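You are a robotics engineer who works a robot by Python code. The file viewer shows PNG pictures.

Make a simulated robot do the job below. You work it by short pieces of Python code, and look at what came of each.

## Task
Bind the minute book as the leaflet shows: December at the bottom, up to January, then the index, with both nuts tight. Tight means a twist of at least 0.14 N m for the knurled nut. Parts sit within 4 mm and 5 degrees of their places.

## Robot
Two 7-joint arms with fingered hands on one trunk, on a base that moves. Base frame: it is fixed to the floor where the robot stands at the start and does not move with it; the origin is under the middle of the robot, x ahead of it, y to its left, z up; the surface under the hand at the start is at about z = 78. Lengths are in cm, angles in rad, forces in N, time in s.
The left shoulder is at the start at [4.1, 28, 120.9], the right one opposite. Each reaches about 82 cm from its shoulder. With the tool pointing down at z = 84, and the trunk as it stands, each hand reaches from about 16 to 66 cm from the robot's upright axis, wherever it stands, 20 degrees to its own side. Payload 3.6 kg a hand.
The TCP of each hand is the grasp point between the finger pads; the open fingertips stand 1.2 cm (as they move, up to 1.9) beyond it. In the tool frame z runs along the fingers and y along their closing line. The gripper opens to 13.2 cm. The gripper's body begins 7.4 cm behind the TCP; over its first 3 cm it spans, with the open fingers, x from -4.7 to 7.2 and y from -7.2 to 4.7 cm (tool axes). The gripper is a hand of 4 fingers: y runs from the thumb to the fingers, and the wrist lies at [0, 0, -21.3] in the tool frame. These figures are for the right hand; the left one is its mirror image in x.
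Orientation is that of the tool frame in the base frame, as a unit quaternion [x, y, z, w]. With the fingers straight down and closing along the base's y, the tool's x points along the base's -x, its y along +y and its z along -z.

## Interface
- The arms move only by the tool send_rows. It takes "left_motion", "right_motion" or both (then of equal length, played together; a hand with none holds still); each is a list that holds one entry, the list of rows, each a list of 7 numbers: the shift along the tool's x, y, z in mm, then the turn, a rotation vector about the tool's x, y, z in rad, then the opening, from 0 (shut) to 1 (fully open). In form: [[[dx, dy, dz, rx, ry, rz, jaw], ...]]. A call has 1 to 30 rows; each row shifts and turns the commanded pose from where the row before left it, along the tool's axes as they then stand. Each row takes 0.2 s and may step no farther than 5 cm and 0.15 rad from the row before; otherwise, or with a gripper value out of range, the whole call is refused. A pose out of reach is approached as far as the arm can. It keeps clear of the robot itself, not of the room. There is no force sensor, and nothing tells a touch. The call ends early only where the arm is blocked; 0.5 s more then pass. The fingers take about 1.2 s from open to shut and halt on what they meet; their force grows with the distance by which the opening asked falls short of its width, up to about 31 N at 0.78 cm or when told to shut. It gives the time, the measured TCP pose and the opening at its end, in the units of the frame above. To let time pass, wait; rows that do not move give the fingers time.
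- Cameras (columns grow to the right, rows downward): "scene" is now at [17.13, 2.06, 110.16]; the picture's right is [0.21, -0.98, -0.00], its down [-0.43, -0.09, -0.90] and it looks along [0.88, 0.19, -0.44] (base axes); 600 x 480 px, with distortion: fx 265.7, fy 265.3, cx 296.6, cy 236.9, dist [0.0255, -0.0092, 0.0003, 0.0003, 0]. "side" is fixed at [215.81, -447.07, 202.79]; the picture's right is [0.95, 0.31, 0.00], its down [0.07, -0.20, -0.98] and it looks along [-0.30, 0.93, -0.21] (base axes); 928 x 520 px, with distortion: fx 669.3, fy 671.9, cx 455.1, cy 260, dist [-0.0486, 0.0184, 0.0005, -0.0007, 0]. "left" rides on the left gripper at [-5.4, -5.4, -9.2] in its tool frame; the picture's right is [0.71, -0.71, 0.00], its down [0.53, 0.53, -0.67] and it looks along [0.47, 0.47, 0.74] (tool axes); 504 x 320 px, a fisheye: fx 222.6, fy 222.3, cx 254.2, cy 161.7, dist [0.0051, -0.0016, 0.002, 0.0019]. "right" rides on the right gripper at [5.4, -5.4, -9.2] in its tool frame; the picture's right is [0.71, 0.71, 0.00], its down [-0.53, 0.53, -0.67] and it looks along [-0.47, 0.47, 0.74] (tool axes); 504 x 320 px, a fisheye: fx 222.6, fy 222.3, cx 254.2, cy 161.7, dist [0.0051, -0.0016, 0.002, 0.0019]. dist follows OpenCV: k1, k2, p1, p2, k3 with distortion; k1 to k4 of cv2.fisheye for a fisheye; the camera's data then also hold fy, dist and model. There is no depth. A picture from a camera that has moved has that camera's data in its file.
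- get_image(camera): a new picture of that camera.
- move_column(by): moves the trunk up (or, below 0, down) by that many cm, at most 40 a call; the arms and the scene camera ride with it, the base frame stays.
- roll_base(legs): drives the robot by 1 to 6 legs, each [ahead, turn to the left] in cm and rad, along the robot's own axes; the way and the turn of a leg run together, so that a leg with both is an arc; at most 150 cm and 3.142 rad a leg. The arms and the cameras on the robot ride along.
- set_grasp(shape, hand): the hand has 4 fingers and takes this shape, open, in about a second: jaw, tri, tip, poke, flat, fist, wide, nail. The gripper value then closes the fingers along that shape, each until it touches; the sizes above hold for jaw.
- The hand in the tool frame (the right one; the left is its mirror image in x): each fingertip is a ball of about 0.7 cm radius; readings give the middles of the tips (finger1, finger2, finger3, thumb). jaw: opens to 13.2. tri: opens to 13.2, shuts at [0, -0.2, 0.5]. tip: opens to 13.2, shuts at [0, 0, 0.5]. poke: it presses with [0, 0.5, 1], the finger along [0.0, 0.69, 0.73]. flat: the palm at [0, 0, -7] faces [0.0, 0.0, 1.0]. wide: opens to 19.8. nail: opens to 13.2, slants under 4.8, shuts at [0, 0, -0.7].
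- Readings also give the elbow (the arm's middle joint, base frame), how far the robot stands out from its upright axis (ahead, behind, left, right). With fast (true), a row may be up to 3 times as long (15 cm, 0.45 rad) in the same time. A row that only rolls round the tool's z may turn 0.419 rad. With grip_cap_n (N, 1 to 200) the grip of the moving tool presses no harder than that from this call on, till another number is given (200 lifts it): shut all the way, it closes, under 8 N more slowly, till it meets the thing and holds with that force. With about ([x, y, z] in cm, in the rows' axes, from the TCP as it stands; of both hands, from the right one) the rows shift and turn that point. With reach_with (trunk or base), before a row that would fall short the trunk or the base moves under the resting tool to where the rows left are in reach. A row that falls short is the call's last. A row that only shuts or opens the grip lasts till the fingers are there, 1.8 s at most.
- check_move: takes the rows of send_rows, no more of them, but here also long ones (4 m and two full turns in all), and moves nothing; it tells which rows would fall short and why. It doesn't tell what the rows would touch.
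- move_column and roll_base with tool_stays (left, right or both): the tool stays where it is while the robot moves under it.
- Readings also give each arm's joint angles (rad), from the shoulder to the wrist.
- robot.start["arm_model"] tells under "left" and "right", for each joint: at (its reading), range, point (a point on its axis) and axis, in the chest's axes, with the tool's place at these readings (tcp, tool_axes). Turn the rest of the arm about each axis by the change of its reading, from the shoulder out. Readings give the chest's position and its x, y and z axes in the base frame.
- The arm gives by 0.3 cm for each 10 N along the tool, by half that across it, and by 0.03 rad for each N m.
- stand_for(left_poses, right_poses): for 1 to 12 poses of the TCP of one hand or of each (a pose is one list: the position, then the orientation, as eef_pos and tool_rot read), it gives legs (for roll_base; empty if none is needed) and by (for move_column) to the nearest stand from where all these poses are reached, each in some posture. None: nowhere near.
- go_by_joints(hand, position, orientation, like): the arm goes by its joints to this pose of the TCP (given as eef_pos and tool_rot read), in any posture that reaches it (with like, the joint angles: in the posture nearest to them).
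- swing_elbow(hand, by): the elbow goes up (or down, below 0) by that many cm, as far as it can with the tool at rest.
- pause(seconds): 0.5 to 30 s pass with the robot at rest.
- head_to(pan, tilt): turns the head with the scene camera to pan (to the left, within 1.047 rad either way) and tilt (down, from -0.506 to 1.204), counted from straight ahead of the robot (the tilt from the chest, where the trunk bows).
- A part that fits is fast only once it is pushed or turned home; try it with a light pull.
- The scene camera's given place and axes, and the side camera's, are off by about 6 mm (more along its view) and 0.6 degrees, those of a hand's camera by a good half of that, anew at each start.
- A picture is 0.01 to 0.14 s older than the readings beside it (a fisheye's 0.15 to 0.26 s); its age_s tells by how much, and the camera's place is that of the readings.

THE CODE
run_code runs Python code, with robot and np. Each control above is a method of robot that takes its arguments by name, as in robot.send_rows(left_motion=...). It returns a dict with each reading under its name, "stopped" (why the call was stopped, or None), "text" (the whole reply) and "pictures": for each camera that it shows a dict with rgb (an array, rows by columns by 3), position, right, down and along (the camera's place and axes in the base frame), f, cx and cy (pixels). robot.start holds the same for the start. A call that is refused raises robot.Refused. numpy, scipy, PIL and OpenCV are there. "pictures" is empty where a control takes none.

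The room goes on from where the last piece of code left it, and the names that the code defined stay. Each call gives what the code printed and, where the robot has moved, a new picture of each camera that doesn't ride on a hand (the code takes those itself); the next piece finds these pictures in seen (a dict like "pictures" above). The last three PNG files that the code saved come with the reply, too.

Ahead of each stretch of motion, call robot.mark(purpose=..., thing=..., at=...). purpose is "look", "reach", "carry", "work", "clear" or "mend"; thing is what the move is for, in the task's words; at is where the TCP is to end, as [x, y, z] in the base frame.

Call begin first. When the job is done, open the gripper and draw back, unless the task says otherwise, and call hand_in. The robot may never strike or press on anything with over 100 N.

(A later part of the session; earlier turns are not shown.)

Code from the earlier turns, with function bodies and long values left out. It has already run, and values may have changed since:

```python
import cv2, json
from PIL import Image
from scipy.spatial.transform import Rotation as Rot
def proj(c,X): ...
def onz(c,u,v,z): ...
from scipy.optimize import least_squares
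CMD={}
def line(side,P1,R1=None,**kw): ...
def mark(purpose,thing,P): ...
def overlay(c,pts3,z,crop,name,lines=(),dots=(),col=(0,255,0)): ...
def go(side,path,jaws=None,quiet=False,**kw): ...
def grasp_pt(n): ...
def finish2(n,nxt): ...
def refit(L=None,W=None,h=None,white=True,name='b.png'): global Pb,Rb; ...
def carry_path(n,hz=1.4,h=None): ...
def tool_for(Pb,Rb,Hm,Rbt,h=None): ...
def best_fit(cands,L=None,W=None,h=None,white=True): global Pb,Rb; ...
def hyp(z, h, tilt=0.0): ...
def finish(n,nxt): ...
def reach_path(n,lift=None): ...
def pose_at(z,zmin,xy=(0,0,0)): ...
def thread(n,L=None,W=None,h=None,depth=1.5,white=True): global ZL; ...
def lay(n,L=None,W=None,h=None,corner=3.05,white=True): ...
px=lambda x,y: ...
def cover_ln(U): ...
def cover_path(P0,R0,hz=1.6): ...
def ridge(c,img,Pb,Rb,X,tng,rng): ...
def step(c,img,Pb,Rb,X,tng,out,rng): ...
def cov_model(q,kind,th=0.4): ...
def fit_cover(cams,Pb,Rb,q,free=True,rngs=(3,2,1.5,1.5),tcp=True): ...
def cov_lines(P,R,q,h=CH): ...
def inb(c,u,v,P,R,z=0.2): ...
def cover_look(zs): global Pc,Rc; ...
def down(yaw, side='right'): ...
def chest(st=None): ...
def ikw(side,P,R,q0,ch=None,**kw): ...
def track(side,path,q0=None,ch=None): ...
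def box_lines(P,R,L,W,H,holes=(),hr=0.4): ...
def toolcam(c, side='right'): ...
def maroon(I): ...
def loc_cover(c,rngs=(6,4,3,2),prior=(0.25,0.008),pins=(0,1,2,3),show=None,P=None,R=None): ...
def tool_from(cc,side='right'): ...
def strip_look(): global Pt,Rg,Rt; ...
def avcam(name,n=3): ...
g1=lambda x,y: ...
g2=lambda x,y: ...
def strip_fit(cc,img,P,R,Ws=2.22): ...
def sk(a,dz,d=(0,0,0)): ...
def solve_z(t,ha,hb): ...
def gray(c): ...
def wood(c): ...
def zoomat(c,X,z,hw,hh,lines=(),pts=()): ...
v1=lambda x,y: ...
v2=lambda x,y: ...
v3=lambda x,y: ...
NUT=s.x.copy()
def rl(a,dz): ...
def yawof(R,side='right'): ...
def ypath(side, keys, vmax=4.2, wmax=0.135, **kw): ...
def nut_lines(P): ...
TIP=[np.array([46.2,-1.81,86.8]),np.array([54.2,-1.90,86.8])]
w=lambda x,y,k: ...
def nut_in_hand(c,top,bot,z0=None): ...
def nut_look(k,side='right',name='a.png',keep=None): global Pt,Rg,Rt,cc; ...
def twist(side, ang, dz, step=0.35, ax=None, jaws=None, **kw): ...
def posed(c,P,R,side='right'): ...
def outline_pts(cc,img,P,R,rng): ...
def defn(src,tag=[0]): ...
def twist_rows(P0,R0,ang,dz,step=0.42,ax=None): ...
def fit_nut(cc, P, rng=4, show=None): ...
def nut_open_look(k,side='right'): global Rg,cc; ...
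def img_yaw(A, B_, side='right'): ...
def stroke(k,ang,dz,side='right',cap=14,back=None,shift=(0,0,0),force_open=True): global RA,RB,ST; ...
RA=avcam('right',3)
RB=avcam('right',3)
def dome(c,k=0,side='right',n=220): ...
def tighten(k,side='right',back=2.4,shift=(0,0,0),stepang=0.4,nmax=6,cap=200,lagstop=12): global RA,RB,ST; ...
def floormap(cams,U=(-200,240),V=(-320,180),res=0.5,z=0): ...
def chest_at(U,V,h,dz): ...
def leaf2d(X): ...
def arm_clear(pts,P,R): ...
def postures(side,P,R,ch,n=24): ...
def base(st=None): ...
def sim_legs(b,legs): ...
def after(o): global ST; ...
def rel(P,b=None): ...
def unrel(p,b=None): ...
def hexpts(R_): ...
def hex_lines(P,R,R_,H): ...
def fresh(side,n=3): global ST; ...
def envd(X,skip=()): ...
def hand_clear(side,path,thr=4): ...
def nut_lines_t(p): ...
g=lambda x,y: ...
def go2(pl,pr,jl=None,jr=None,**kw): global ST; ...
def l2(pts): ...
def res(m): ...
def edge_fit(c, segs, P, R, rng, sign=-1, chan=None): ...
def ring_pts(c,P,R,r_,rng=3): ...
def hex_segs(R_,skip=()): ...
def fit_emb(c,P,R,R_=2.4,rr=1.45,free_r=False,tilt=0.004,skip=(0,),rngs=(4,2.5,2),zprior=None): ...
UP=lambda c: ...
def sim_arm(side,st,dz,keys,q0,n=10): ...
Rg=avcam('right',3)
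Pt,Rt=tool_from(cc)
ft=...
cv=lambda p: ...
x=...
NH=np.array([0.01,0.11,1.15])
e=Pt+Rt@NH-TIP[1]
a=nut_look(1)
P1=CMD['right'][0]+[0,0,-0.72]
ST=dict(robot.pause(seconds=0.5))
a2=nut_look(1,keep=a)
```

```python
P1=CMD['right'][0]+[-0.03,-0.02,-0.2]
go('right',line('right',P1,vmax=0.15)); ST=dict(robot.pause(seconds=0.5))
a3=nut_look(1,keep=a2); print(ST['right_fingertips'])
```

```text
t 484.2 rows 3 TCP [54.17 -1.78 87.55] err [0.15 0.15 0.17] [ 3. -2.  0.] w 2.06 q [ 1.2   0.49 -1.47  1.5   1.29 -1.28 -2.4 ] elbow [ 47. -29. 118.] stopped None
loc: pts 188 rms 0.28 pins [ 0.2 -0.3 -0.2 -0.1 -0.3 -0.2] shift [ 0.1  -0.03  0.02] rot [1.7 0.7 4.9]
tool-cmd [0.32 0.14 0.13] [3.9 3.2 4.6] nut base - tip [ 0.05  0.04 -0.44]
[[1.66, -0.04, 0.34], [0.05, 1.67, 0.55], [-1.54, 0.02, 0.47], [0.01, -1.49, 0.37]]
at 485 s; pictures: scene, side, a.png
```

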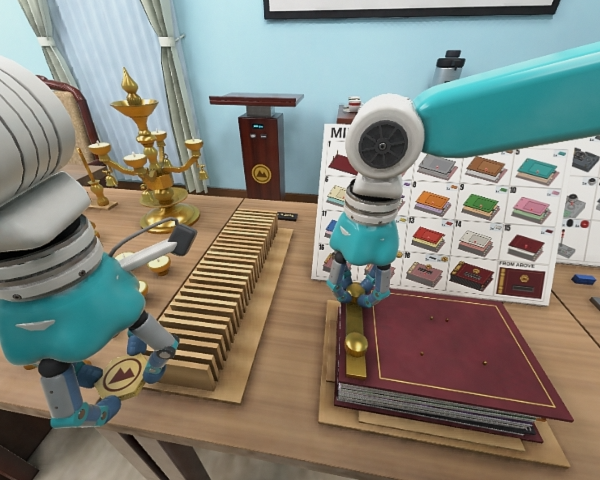

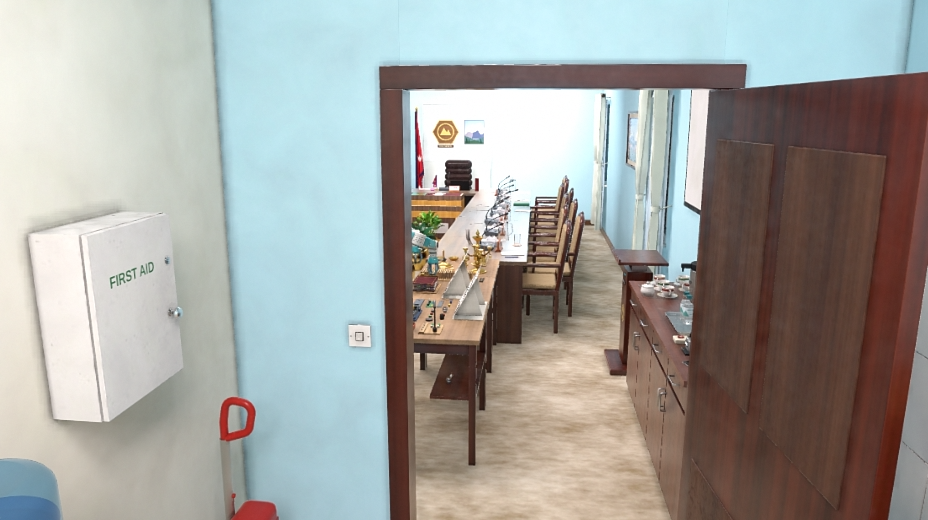

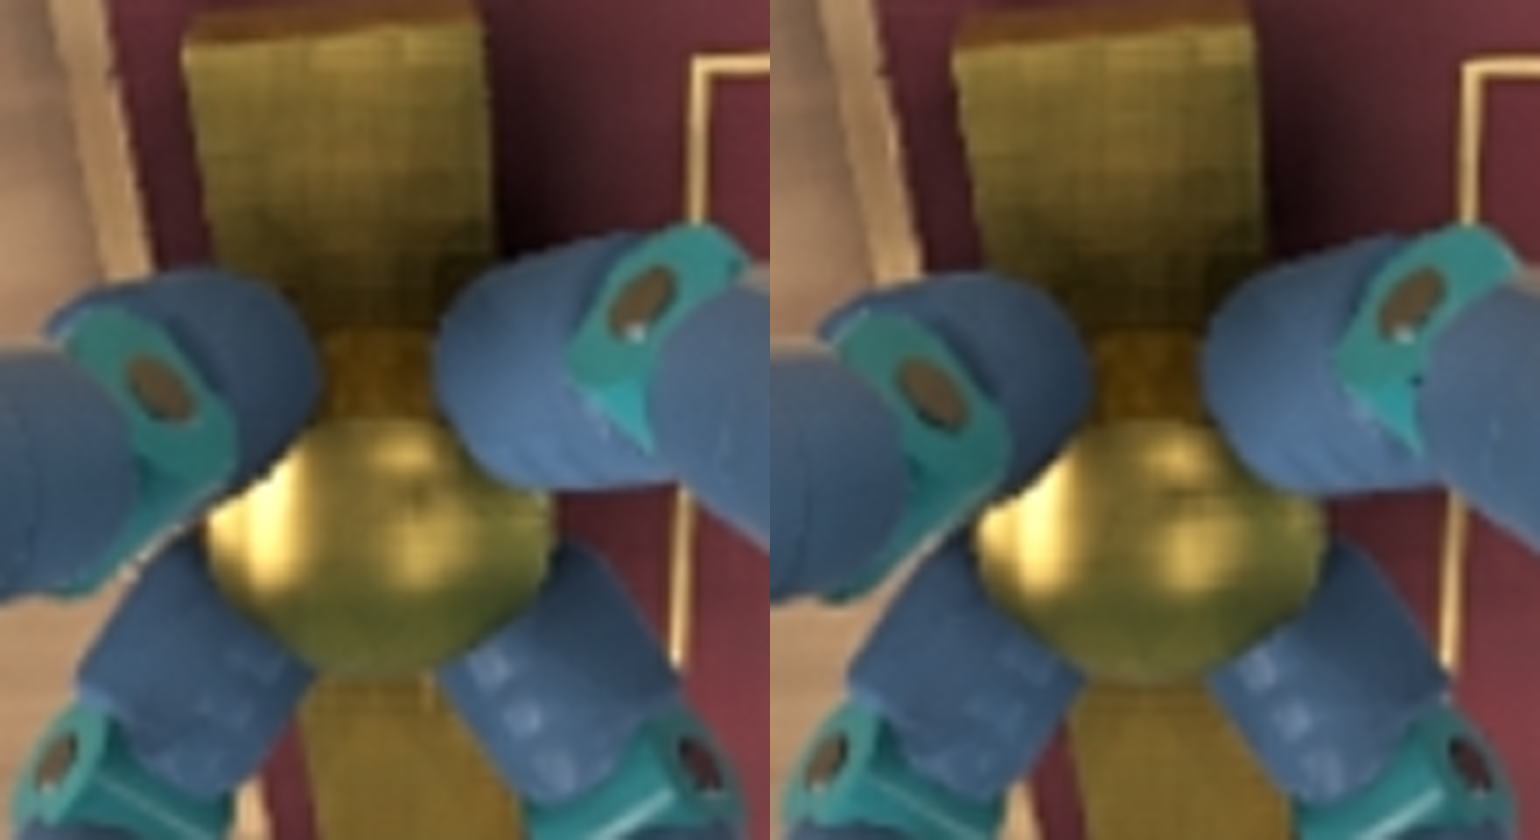

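```python
mark('work','second knurled nut',CMD['right'][0]+[0,0,-0.08])
twist('right',5.2,-0.07,step=0.4); ST=dict(robot.pause(seconds=0.5))
Rg=avcam('right',3); cc=loc_cover(posed(Rg,*CMD['right'])); Pt,Rt=tool_from(cc)
print('tool-cmd',(Pt-CMD['right'][0]).round(2),(Rot.from_matrix(Rt@CMD['right'][1].T).as_rotvec()*1000).round(1),'nut base - tip',(Pt+Rt@NH-TIP[1]).round(3),ST['right_fingertips'])
a4=overlay(Rg,[],7,(200,75,310,195),None); Image.fromarray(np.hstack([a3,a4])).save('a.png')
```

```text
t 488.1 rows 14 TCP [54.14 -1.92 87.48] err [ 0.19 -0.02  0.17] [ 2. -4. -1.] w 2.06 q [ 0.72  0.24 -0.76  1.49  0.68 -1.79  2.48] elbow [ 39. -27. 104.] stopped None
loc: pts 61 rms 0.27 pins [0.2 0.1 0.2 0.1] shift [0.13 0.18 0.01] rot [-1.   0.5  7.3]
tool-cmd [0.17 0.14 0.02] [-1.   0.5  7.3] nut base - tip [-0.05  0.03 -0.62] [[1.66, -0.04, 0.34], [0.05, 1.67, 0.55], [-1.54, 0.02, 0.47], [0.01, -1.49, 0.37]]
at 489 s; pictures: scene, side, a.png
```

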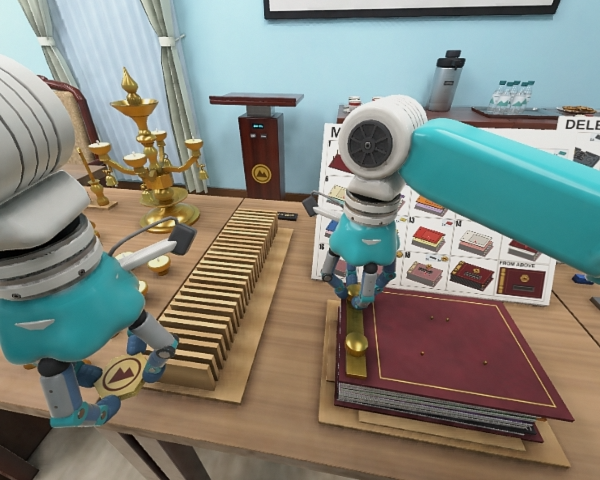

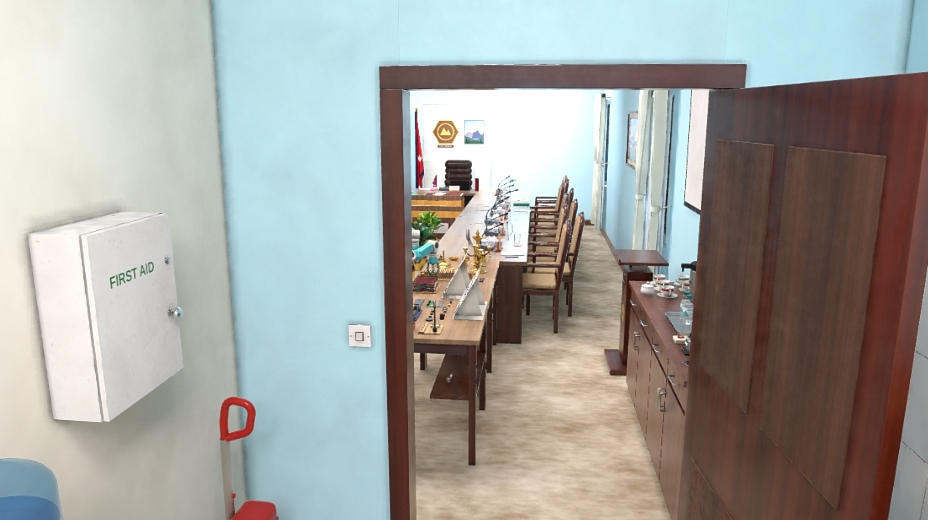

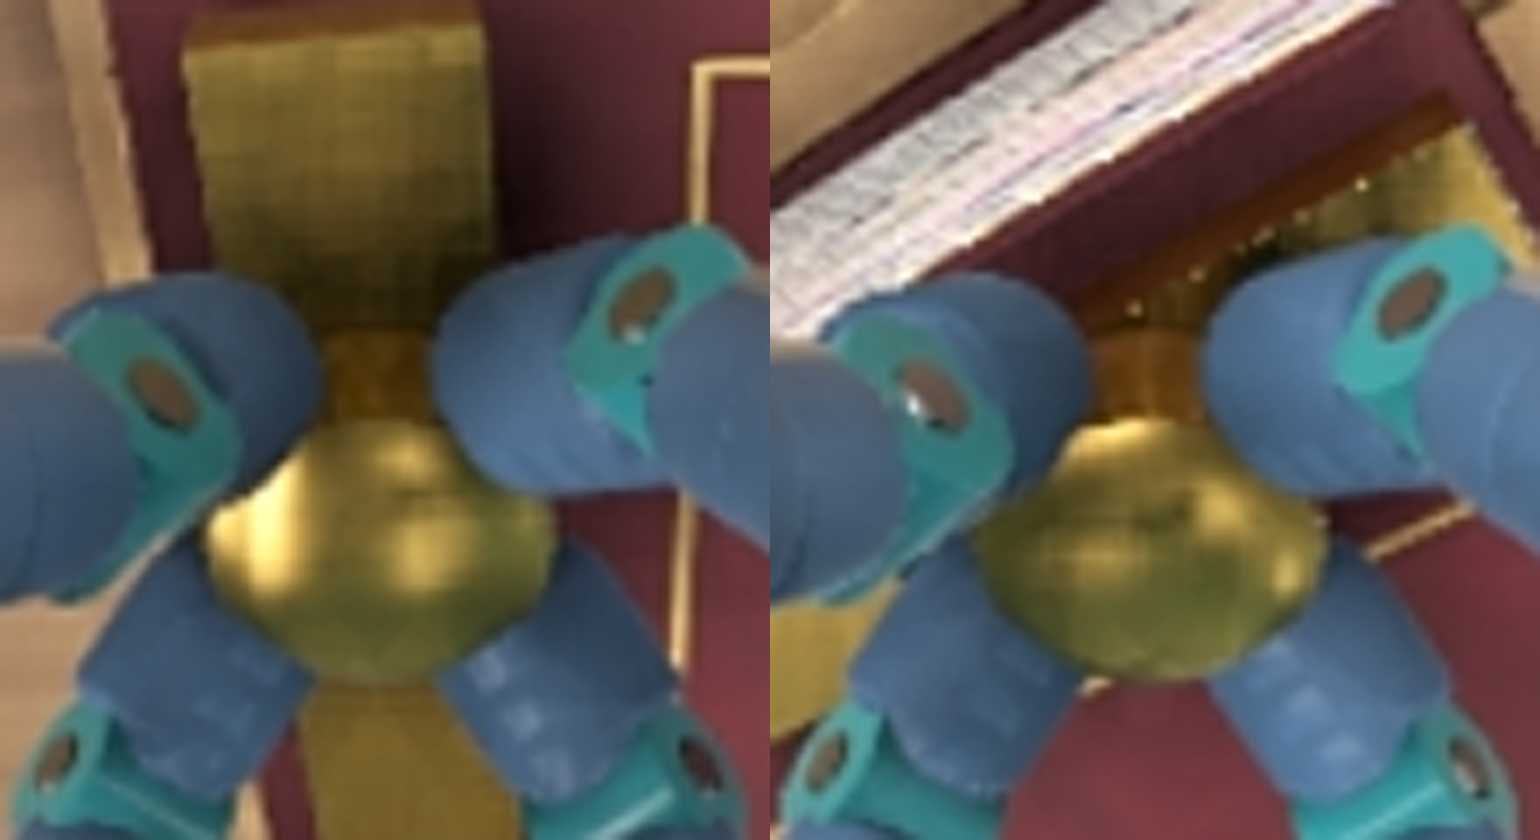

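```python
Pt0=Pt.copy()
go('right',line('right',CMD['right'][0]+[0,0,0.32],vmax=0.2)); ST=dict(robot.pause(seconds=0.5))
Rg=avcam('right',3); cc=loc_cover(posed(Rg,*CMD['right'])); Pt,Rt=tool_from(cc)
print('rose',(Pt-Pt0).round(2),'tool-cmd',(Pt-CMD['right'][0]).round(2),ST['right_fingertips'])
a5=overlay(Rg,[],7,(200,75,310,195),None); Image.fromarray(np.hstack([a4,a5])).save('a.png')
```

```text
t 489.7 rows 3 TCP [54.14 -1.92 87.52] err [ 0.19 -0.02 -0.11] [-0. -2. -1.] w 2.05 q [ 0.72  0.24 -0.76  1.49  0.68 -1.8   2.48] elbow [ 40. -26. 105.] stopped None
loc: pts 65 rms 0.27 pins [ 0.4 -0.   0.3 -0.2] shift [ 0.1   0.2  -0.23] rot [-1.2 -0.2  9.5]
rose [-0.02  0.01  0.07] tool-cmd [ 0.16  0.15 -0.23] [[1.66, -0.04, 0.34], [0.05, 1.67, 0.55], [-1.54, 0.02, 0.47], [0.01, -1.49, 0.37]]
at 490 s; pictures: scene, side, a.png
```

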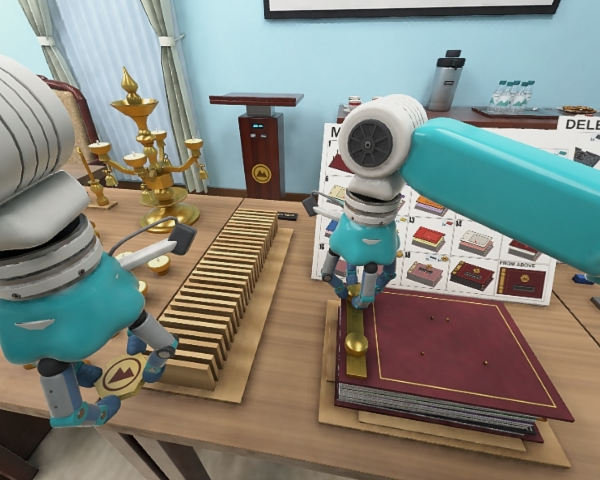

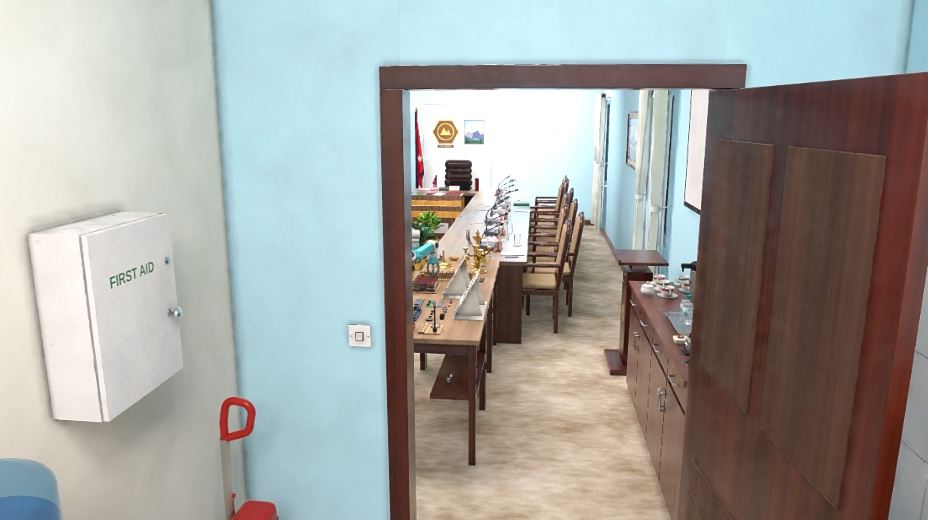

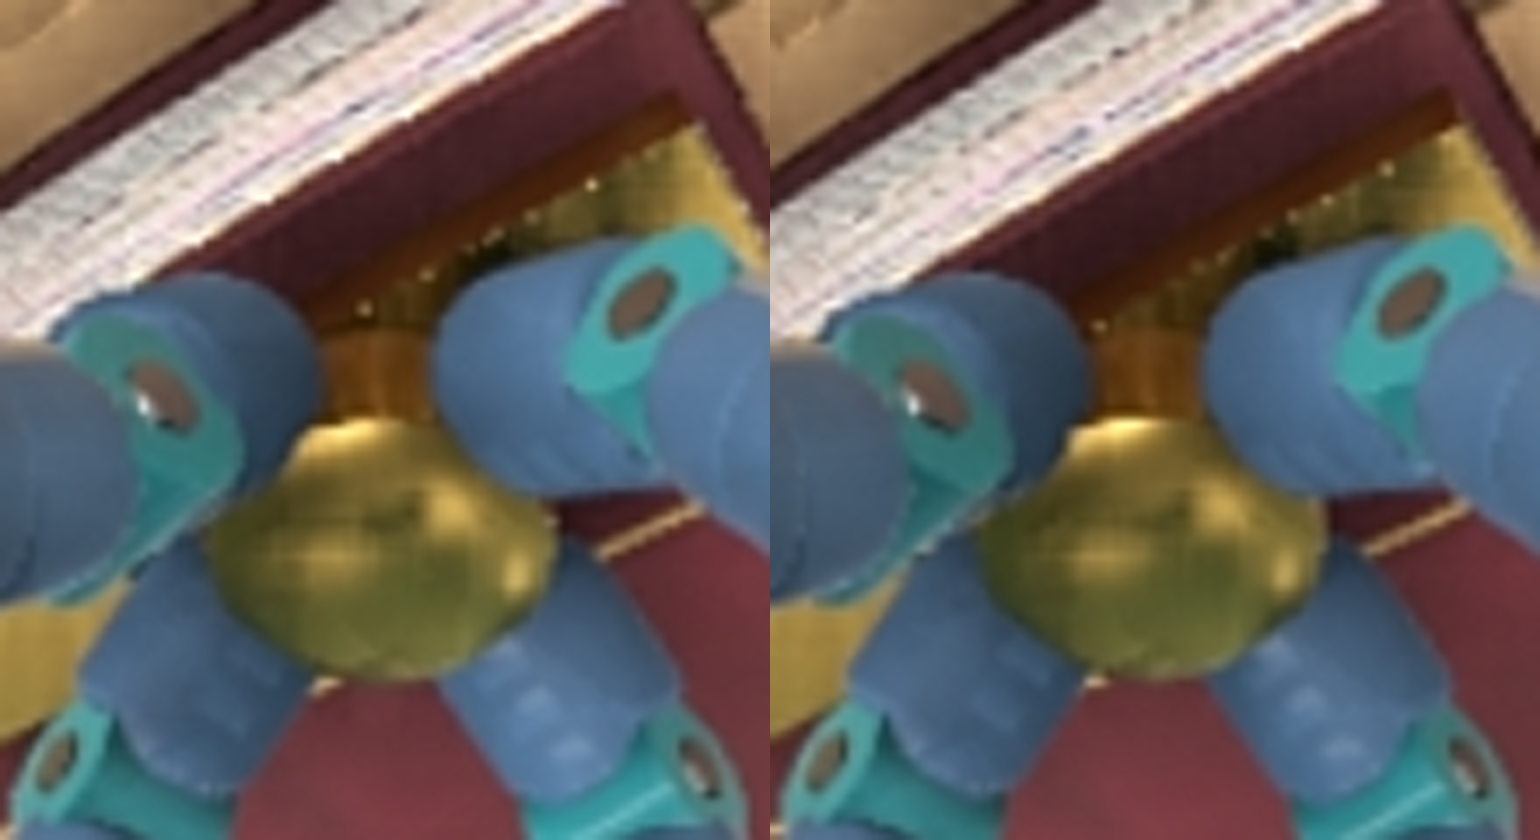

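```python
go('right',[CMD['right']],jaws=0.27); ST=dict(robot.pause(seconds=0.5))
b_,zb=nut_open_look(1); Pt,Rt=tool_from(cc)
sh=np.r_[TIP[1][:2]-Pt[:2],zb+1.28-Pt[2]]; print('shift',sh.round(2))
Image.fromarray(b_).save('b.png')
```

```text
t 491.7 rows 1 TCP [54.02 -1.84 87.5 ] err [ 0.07  0.07 -0.13] [-2. -4. -1.] w 3.62 q [ 0.72  0.24 -0.76  1.5   0.68 -1.8   2.48] elbow [ 40. -26. 105.] stopped None
loc: pts 83 rms 0.24 pins [0.3 0.  0.1 0. ] shift [ 0.08  0.19 -0.18] rot [-2.4 -1.7  8.7]
tool-cmd [ 0.15  0.13 -0.17] [-2.4 -1.7  8.7] tool-post [-0.1   0.13  0.66] nut base z 86.32 sd 0.06
shift [ 0.1  -0.13  0.14]
at 492 s; pictures: scene, side, b.png
```

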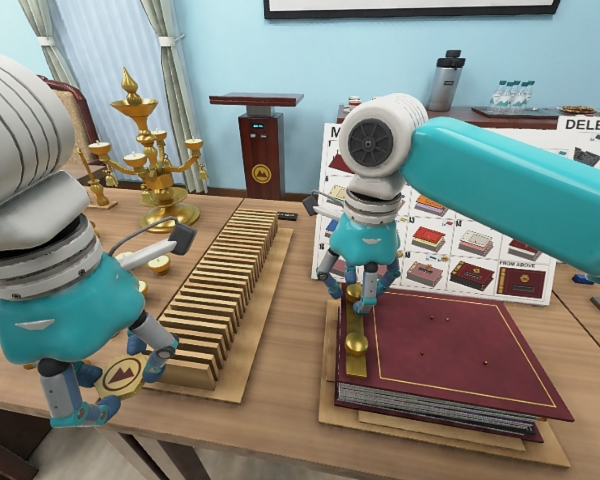

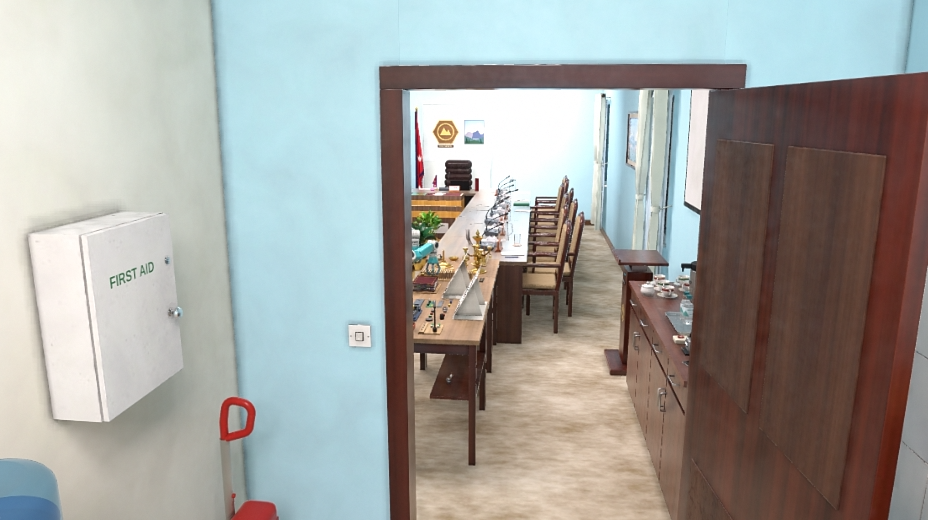

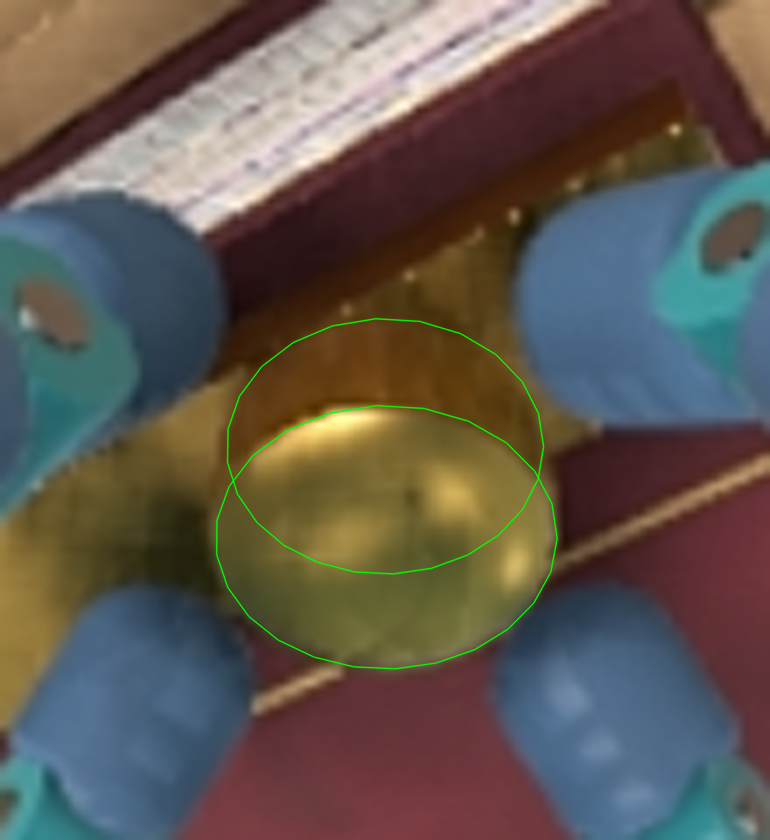

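```python
stroke(1,5.4,-0.08,back=5.3,shift=(0.03,-0.11,0.02))
```

```text
t 499.4 rows 15 TCP [54.15 -1.91 87.33] err [ 0.17  0.11 -0.24] [4. 2. 1.] w 2.06 q [ 0.72  0.24 -0.76  1.49  0.68 -1.79  2.57] elbow [ 39. -27. 105.] stopped None
t 501.4 rows 1 TCP [54.1  -2.01 87.35] err [ 0.12  0.01 -0.22] [ 4. -0.  3.] w 3.5 q [ 0.72  0.24 -0.76  1.49  0.68 -1.79  2.56] elbow [ 39. -27. 105.] stopped None
loc: pts 64 rms 0.30 pins [1.  0.1] shift [-0.17  0.19 -0.39] rot [-0.5 -0.3 18.8]
loc: pts 68 rms 0.26 pins [ 0.1  0.1 -0.  -0.1] shift [ 0.27  0.17 -0.11] rot [4.5 2.6 9.4]
spring-back mrad [-5.  -2.9  9.4] cm [-0.36 -0.08 -0.27]
loc: pts 68 rms 0.26 pins [ 0.1  0.1 -0.  -0.1] shift [ 0.27  0.17 -0.11] rot [4.6 2.5 9.3]
tool-cmd [ 0.3   0.17 -0.12] [4.6 2.5 9.3] tool-post [0.09 0.06 0.65] nut base z 86.15 sd 0.03
at 501 s; pictures: scene, side, a.png
```

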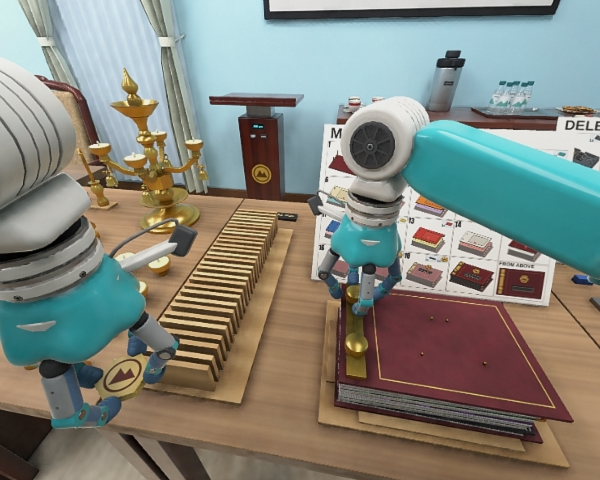

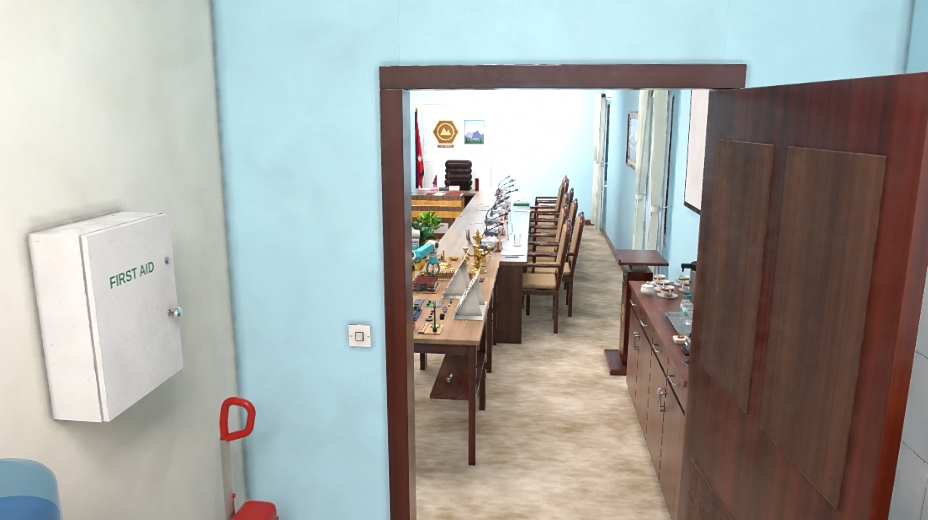

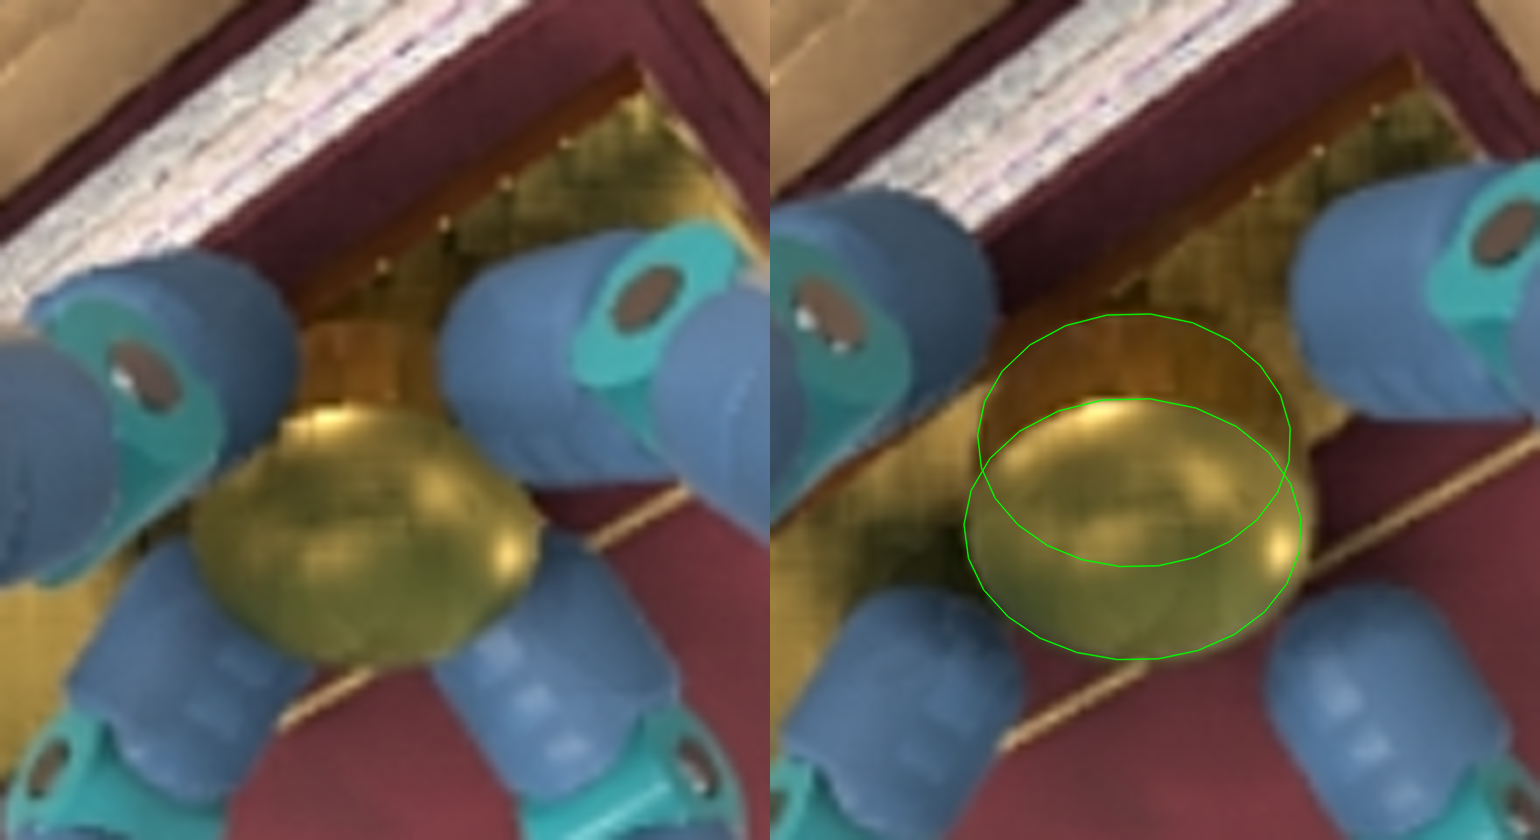

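```python
def bg_shift(A,Bq,side='right'):
    # turn of the tool about its axis between two pictures, from the far background only
    ga,gb=[cv2.GaussianBlur(cv2.cvtColor(c['rgb'],cv2.COLOR_RGB2GRAY),(0,0),0.8) for c in(A,Bq)]
    m=np.zeros_like(ga); cv2.circle(m,(254,162),232,255,-1); m[85:,85:425]=0; m[250:]=0
    p=cv2.goodFeaturesToTrack(ga,300,0.01,5,mask=m); q,s_,_=cv2.calcOpticalFlowPyrLK(ga,gb,p,None,winSize=(15,15),maxLevel=1); ok=s_[:,0]==1; p,q=p[ok,0],q[ok,0]
    ca=posed(A,*CMD[side],side); X=np.array([onz(ca,*x,78.1) if ray_dn(ca,x)<-0.25 else ca['position']+80*ray_(ca,x) for x in p]); P0,R0=CMD[side]
    def res(x):
        e=(proj(posed(A,P0+x[:3],Rot.from_rotvec(x[3:]).as_matrix()@R0,side),X)-q).ravel(); return np.r_[np.sign(e)*0.15*np.sqrt(np.log1p((e/0.15)**2)),x[:3]/0.3*0.15]
    s=least_squares(res,np.zeros(6)); return s.x[3:]*1000,s.x[:3],len(p),s.fun.std()
def ray_(c,p):
    X=onz(c,p[0],p[1],c['position'][2]-1); d=X-c['position']; d/=np.linalg.norm(d)
    return d if np.linalg.norm(proj(c,c['position']+10*d)[0]-p)<1 else -d
ray_dn=lambda c,p:ray_(c,p)[2]
print(bg_shift(RA,RB))
def img_yaw(A,Bq,side='right'):
    r_=bg_shift(A,Bq,side); return r_[0],r_[1]
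for i in range(2): stroke(1,5.4,-0.085,back=5.4,shift=(-0.02,0,0))
```

```text
(array([-0.82, -0.66,  1.15]), array([-0.05, -0.  ,  0.04]), 207, np.float64(0.1757231709076488))
t 508.9 rows 15 TCP [54.18 -1.83 87.33] err [ 0.21  0.18 -0.15] [ 4. -2. -3.] w 1.92 q [ 0.72  0.24 -0.77  1.49  0.69 -1.78  2.58] elbow [ 39. -27. 105.] stopped None
t 510.9 rows 1 TCP [54.14 -2.02 87.3 ] err [ 0.18 -0.   -0.18] [-0. -2.  1.] w 3.6 q [ 0.73  0.25 -0.77  1.49  0.69 -1.78  2.57] elbow [ 40. -27. 105.] stopped None
spring-back mrad [-1.5  1.3  5.9] cm [-0.07 -0.01  0.03]
loc: pts 67 rms 0.27 pins [ 0.2  0.1 -0.2 -0.1] shift [ 0.27  0.18 -0.16] rot [3.2 1.6 7. ]
tool-cmd [ 0.3   0.18 -0.17] [3.2 1.6 7. ] tool-post [0.06 0.06 0.52] nut base z 86.07 sd 0.03
t 518.1 rows 15 TCP [54.2  -1.97 87.15] err [ 0.26  0.05 -0.25] [-2.  0. -5.] w 2.27 q [ 0.73  0.25 -0.78  1.48  0.7  -1.77  2.59] elbow [ 40. -27. 105.] stopped None
t 520.1 rows 1 TCP [54.14 -2.01 87.19] err [ 0.2   0.01 -0.21] [-4.  0.  1.] w 3.61 q [ 0.73  0.25 -0.79  1.48  0.7  -1.78  2.58] elbow [ 40. -27. 105.] stopped None
spring-back mrad [-0.6 -0.2  1.6] cm [-0.08 -0.04  0.04]
loc: pts 68 rms 0.26 pins [ 0.1  0.1  0.1 -0. ] shift [ 0.34  0.19 -0.2 ] rot [-0.3  2.2  6.2]
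tool-cmd [ 0.36  0.16 -0.19] [-0.3  2.2  6.2] tool-post [0.1  0.04 0.41] nut base z 86.00 sd 0.04
at 520 s; pictures: scene, side, a.png
```

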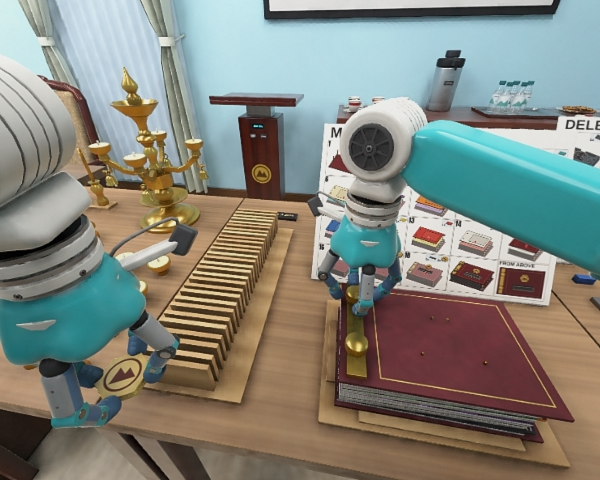

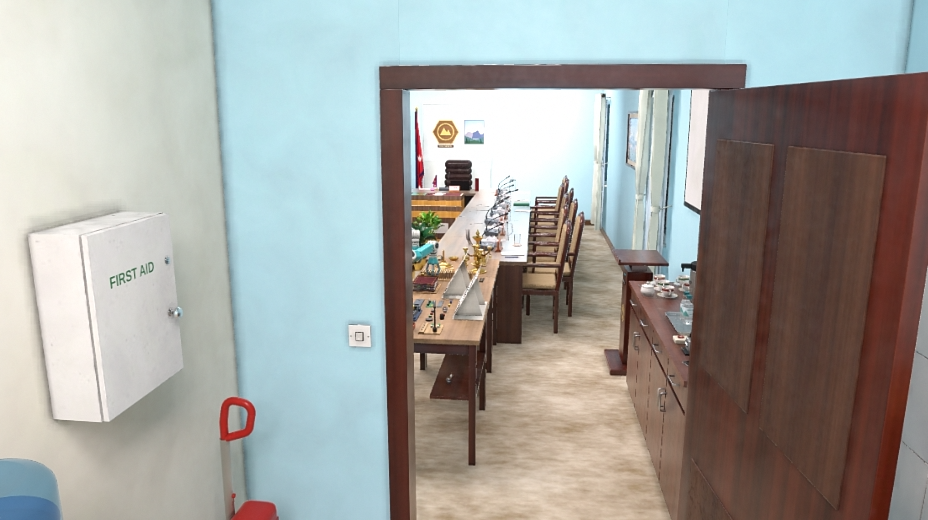

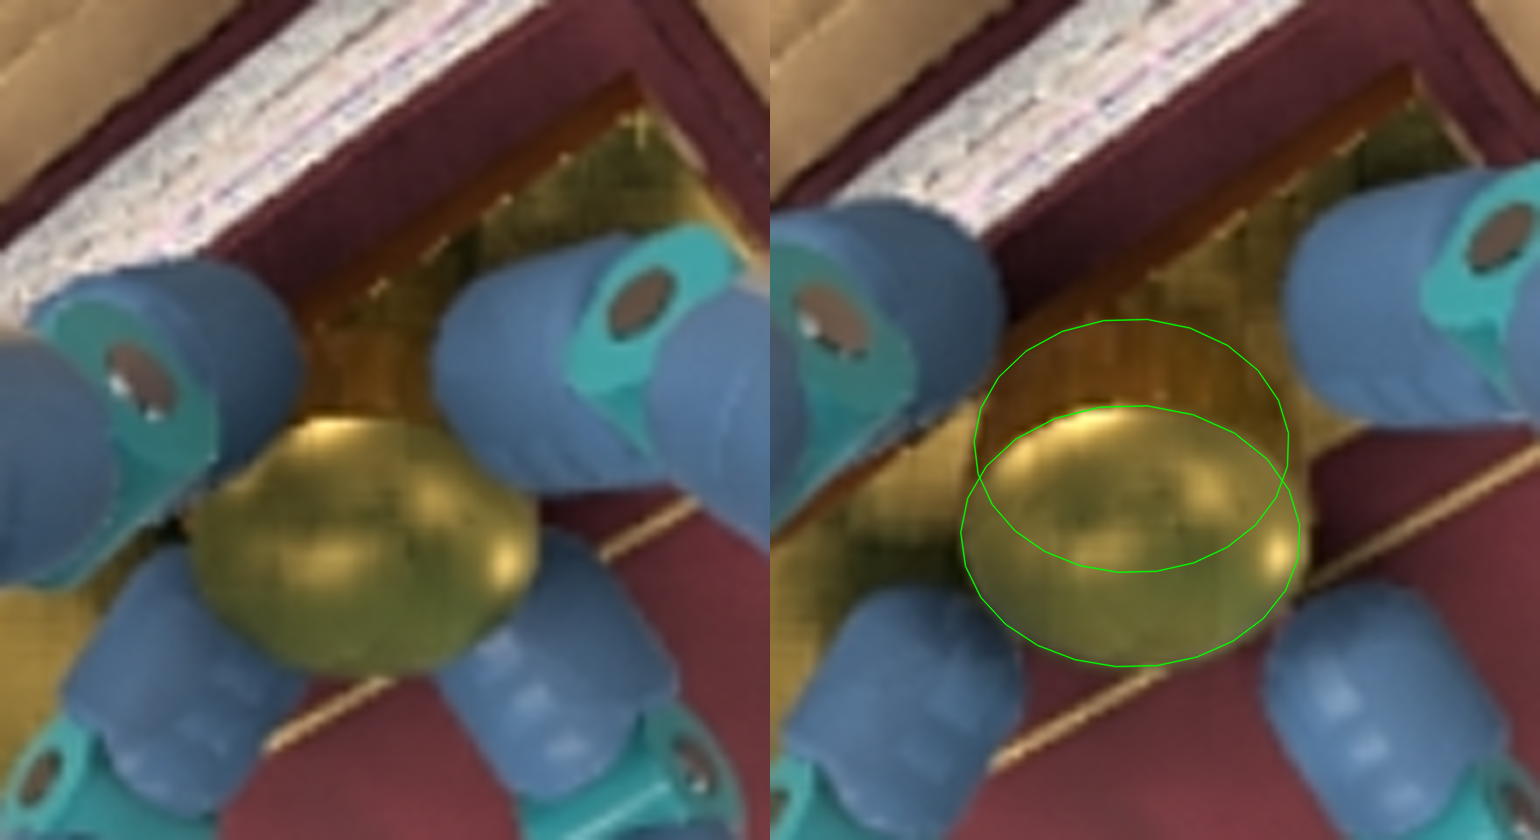

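```python
stroke(1,5.4,-0.07,back=5.4,shift=(-0.05,0,0.08))
```

```text
t 527.4 rows 15 TCP [54.06 -2.07 87.13] err [ 0.16 -0.06 -0.28] [ 0.  4. -1.] w 2.28 q [ 0.74  0.26 -0.79  1.49  0.71 -1.77  2.59] elbow [ 40. -27. 105.] stopped None
t 529.4 rows 1 TCP [54.04 -2.08 87.14] err [ 0.15 -0.06 -0.27] [ 2.  2. -1.] w 3.66 q [ 0.74  0.26 -0.79  1.49  0.71 -1.77  2.59] elbow [ 39. -27. 105.] stopped None
spring-back mrad [-0.6 -0.8  0.8] cm [-0.01 -0.01 -0.01]
loc: pts 67 rms 0.27 pins [0.2 0.  0.  0. ] shift [ 0.32  0.17 -0.24] rot [1.4 2.9 8.2]
tool-cmd [ 0.34  0.14 -0.23] [1.4 2.9 8.2] tool-post [0.04 0.02 0.38] nut base z 85.89 sd 0.03
at 529 s; pictures: scene, side, a.png
```

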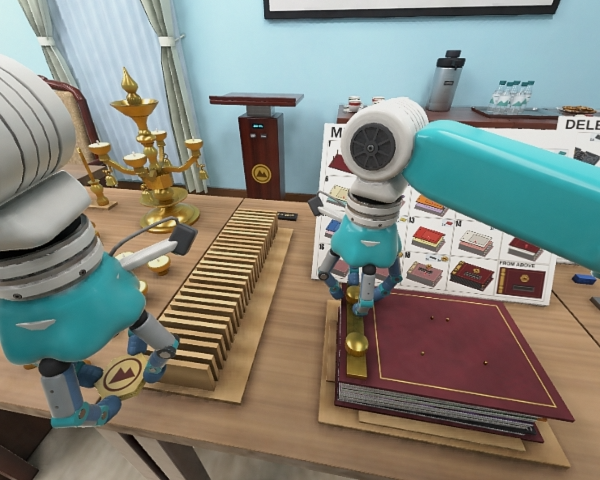

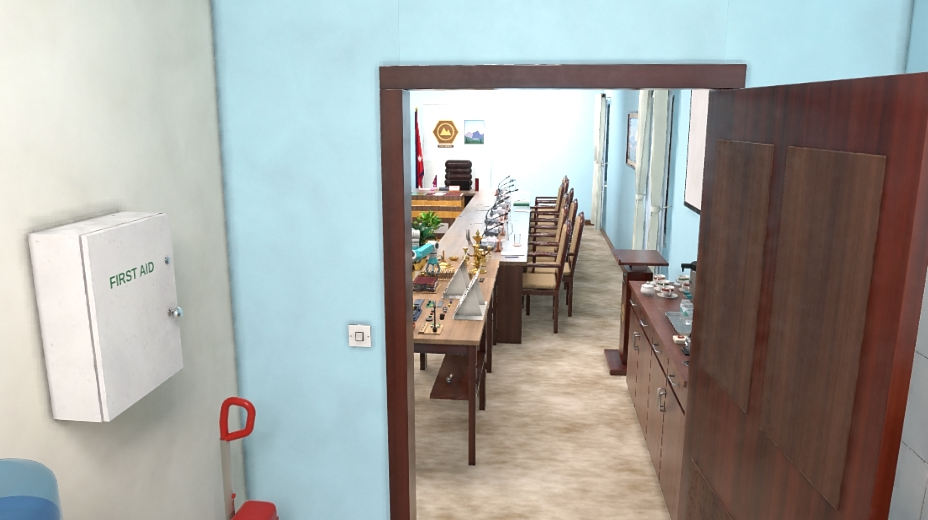

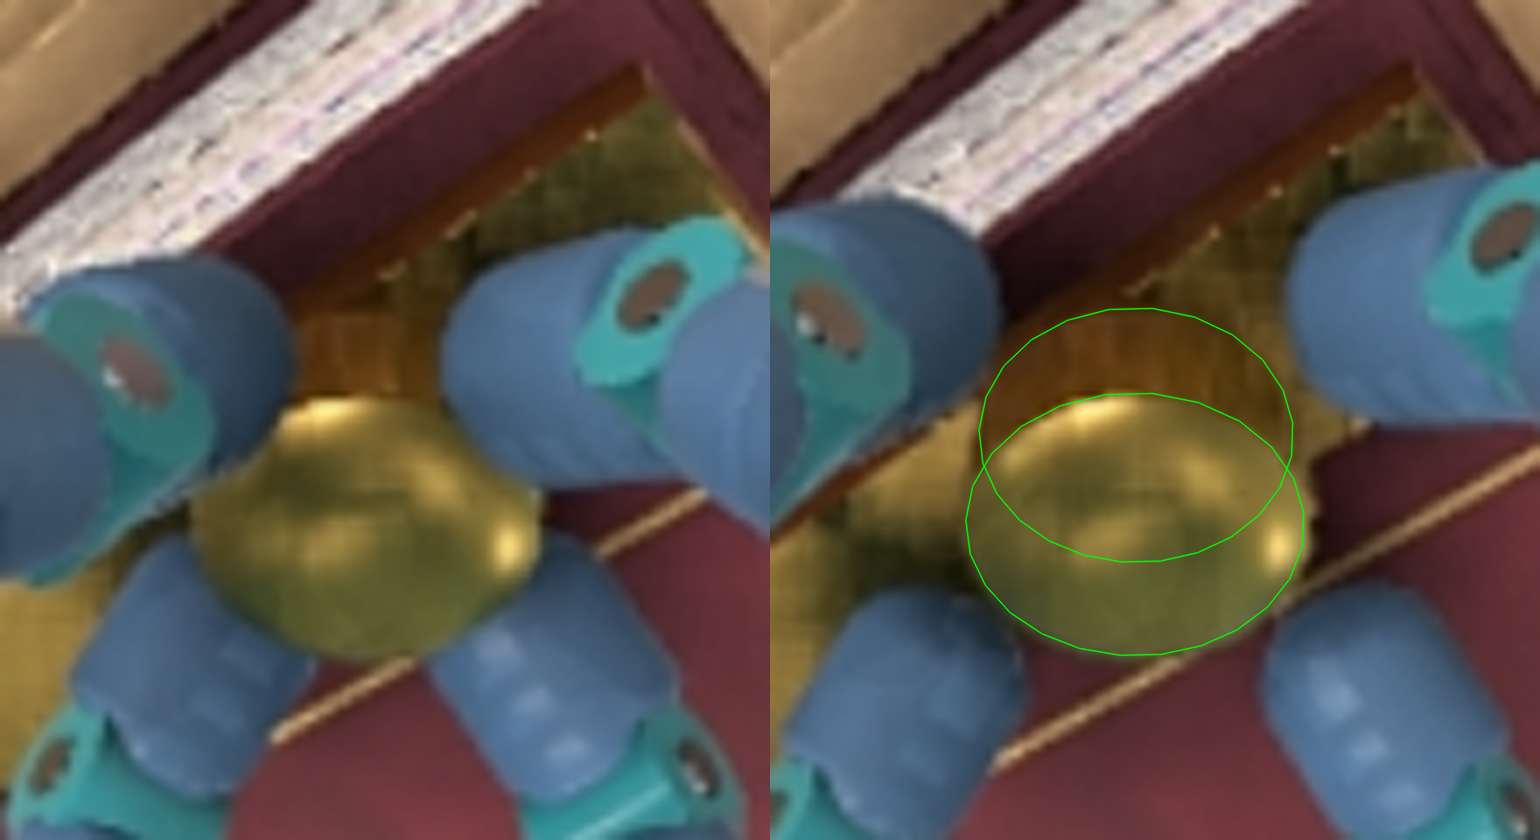

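```python
tighten(1,back=5.2,shift=(0,0,-0.06),stepang=0.74,nmax=7)
```

```text
t 532.7 rows 14 TCP [54.16 -1.97 87.22] err [ 0.27  0.05 -0.13] [ 0.  0. -3.] w 3.64 q [ 1.22  0.49 -1.51  1.5   1.31 -1.25 -2.29] elbow [ 47. -29. 118.] stopped None
t 535.1 rows 1 TCP [54.   -2.01 87.1 ] err [ 0.11  0.01 -0.25] [ 1.  2. -3.] w 2.26 q [ 1.22  0.49 -1.51  1.5   1.31 -1.25 -2.29] elbow [ 47. -29. 118.] stopped None
t 537.4 rows 5 TCP [53.99 -2.01 87.05] err [ 0.1   0.01 -0.3 ] [ 2.  1. -0.] w 2.27 q [ 1.16  0.48 -1.43  1.5   1.25 -1.31 -1.57] elbow [ 47. -29. 117.] stopped None
   lag 3 lat 0.01 [[1.53, 0.04, 0.42], [-0.03, 1.5, 0.39], [-1.54, 0.05, 0.45], [0.04, -1.55, 0.28]]
t 538.9 rows 5 TCP [54.06 -1.98 87.09] err [ 0.17  0.03 -0.26] [ 2.  0. -1.] w 2.27 q [ 1.12  0.48 -1.37  1.5   1.2  -1.36 -0.85] elbow [ 47. -29. 116.] stopped None
   lag 2 lat 0.07 [[1.53, 0.04, 0.42], [-0.03, 1.5, 0.39], [-1.54, 0.05, 0.45], [-0.05, -1.54, 0.4]]
t 540.4 rows 5 TCP [54.07 -1.95 87.08] err [ 0.18  0.06 -0.27] [0. 0. 2.] w 2.27 q [ 1.05  0.46 -1.27  1.5   1.13 -1.43 -0.14] elbow [ 46. -29. 114.] stopped None
   lag 5 lat 0.09 [[1.53, 0.04, 0.42], [-0.03, 1.5, 0.39], [-1.54, 0.05, 0.45], [-0.05, -1.54, 0.4]]
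t 541.9 rows 5 TCP [54.18 -1.91 87.18] err [ 0.29  0.1  -0.17] [ 5. -3.  3.] w 2.27 q [ 0.99  0.44 -1.18  1.5   1.06 -1.49  0.57] elbow [ 45. -29. 112.] stopped None
   lag 6 lat 0.21 [[1.53, 0.04, 0.42], [-0.03, 1.5, 0.39], [-1.54, 0.05, 0.45], [-0.05, -1.54, 0.4]]
t 543.4 rows 5 TCP [54.16 -1.9  87.16] err [ 0.27  0.12 -0.19] [ 1. -4.  3.] w 2.27 q [ 0.92  0.4  -1.08  1.5   0.98 -1.57  1.26] elbow [ 44. -29. 110.] stopped None
   lag 6 lat 0.20 [[1.53, 0.04, 0.42], [-0.03, 1.5, 0.39], [-1.54, 0.05, 0.45], [-0.05, -1.54, 0.4]]
t 545.1 rows 5 TCP [54.18 -1.94 87.19] err [ 0.29  0.07 -0.16] [0. 0. 6.] w 2.26 q [ 0.83  0.34 -0.95  1.5   0.86 -1.67  1.93] elbow [ 42. -28. 108.] stopped None
   lag 9 lat 0.20 [[1.53, 0.04, 0.42], [-0.03, 1.5, 0.39], [-1.54, 0.05, 0.45], [-0.05, -1.54, 0.4]]
t 546.6 rows 5 TCP [53.81 -1.39 87.22] err [-0.08  0.63 -0.13] [ 6. -2. 20.] w 2.07 q [ 0.75  0.26 -0.82  1.49  0.73 -1.75  2.58] elbow [ 40. -27. 105.] stopped None
   lag 23 lat 0.65 [[1.66, -0.06, 0.4], [-0.03, 2.12, 0.77], [-1.26, -0.02, 0.33], [0.0, -1.06, 0.26]]
t 549.3 rows 1 TCP [54.03 -1.85 87.16] err [ 0.14  0.16 -0.19] [ 2. -2.  4.] w 4.04 q [ 0.75  0.27 -0.82  1.49  0.73 -1.76  2.58] elbow [ 40. -27. 105.] stopped None
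spring-back mrad [  1.9  -8.8 -16.2] cm [ 0.14 -0.49  0.31]
loc: pts 74 rms 0.27 pins [ 0.3  0.1  0.2 -0. ] shift [ 0.19  0.25 -0.17] rot [ 0.2 -1.5 11.6]
tool-cmd [ 0.27  0.2  -0.18] [ 0.2 -1.5 11.6] tool-post [-0.04  0.08  0.37] nut base z 85.89 sd 0.03
at 549 s; pictures: scene, side, a.png
```

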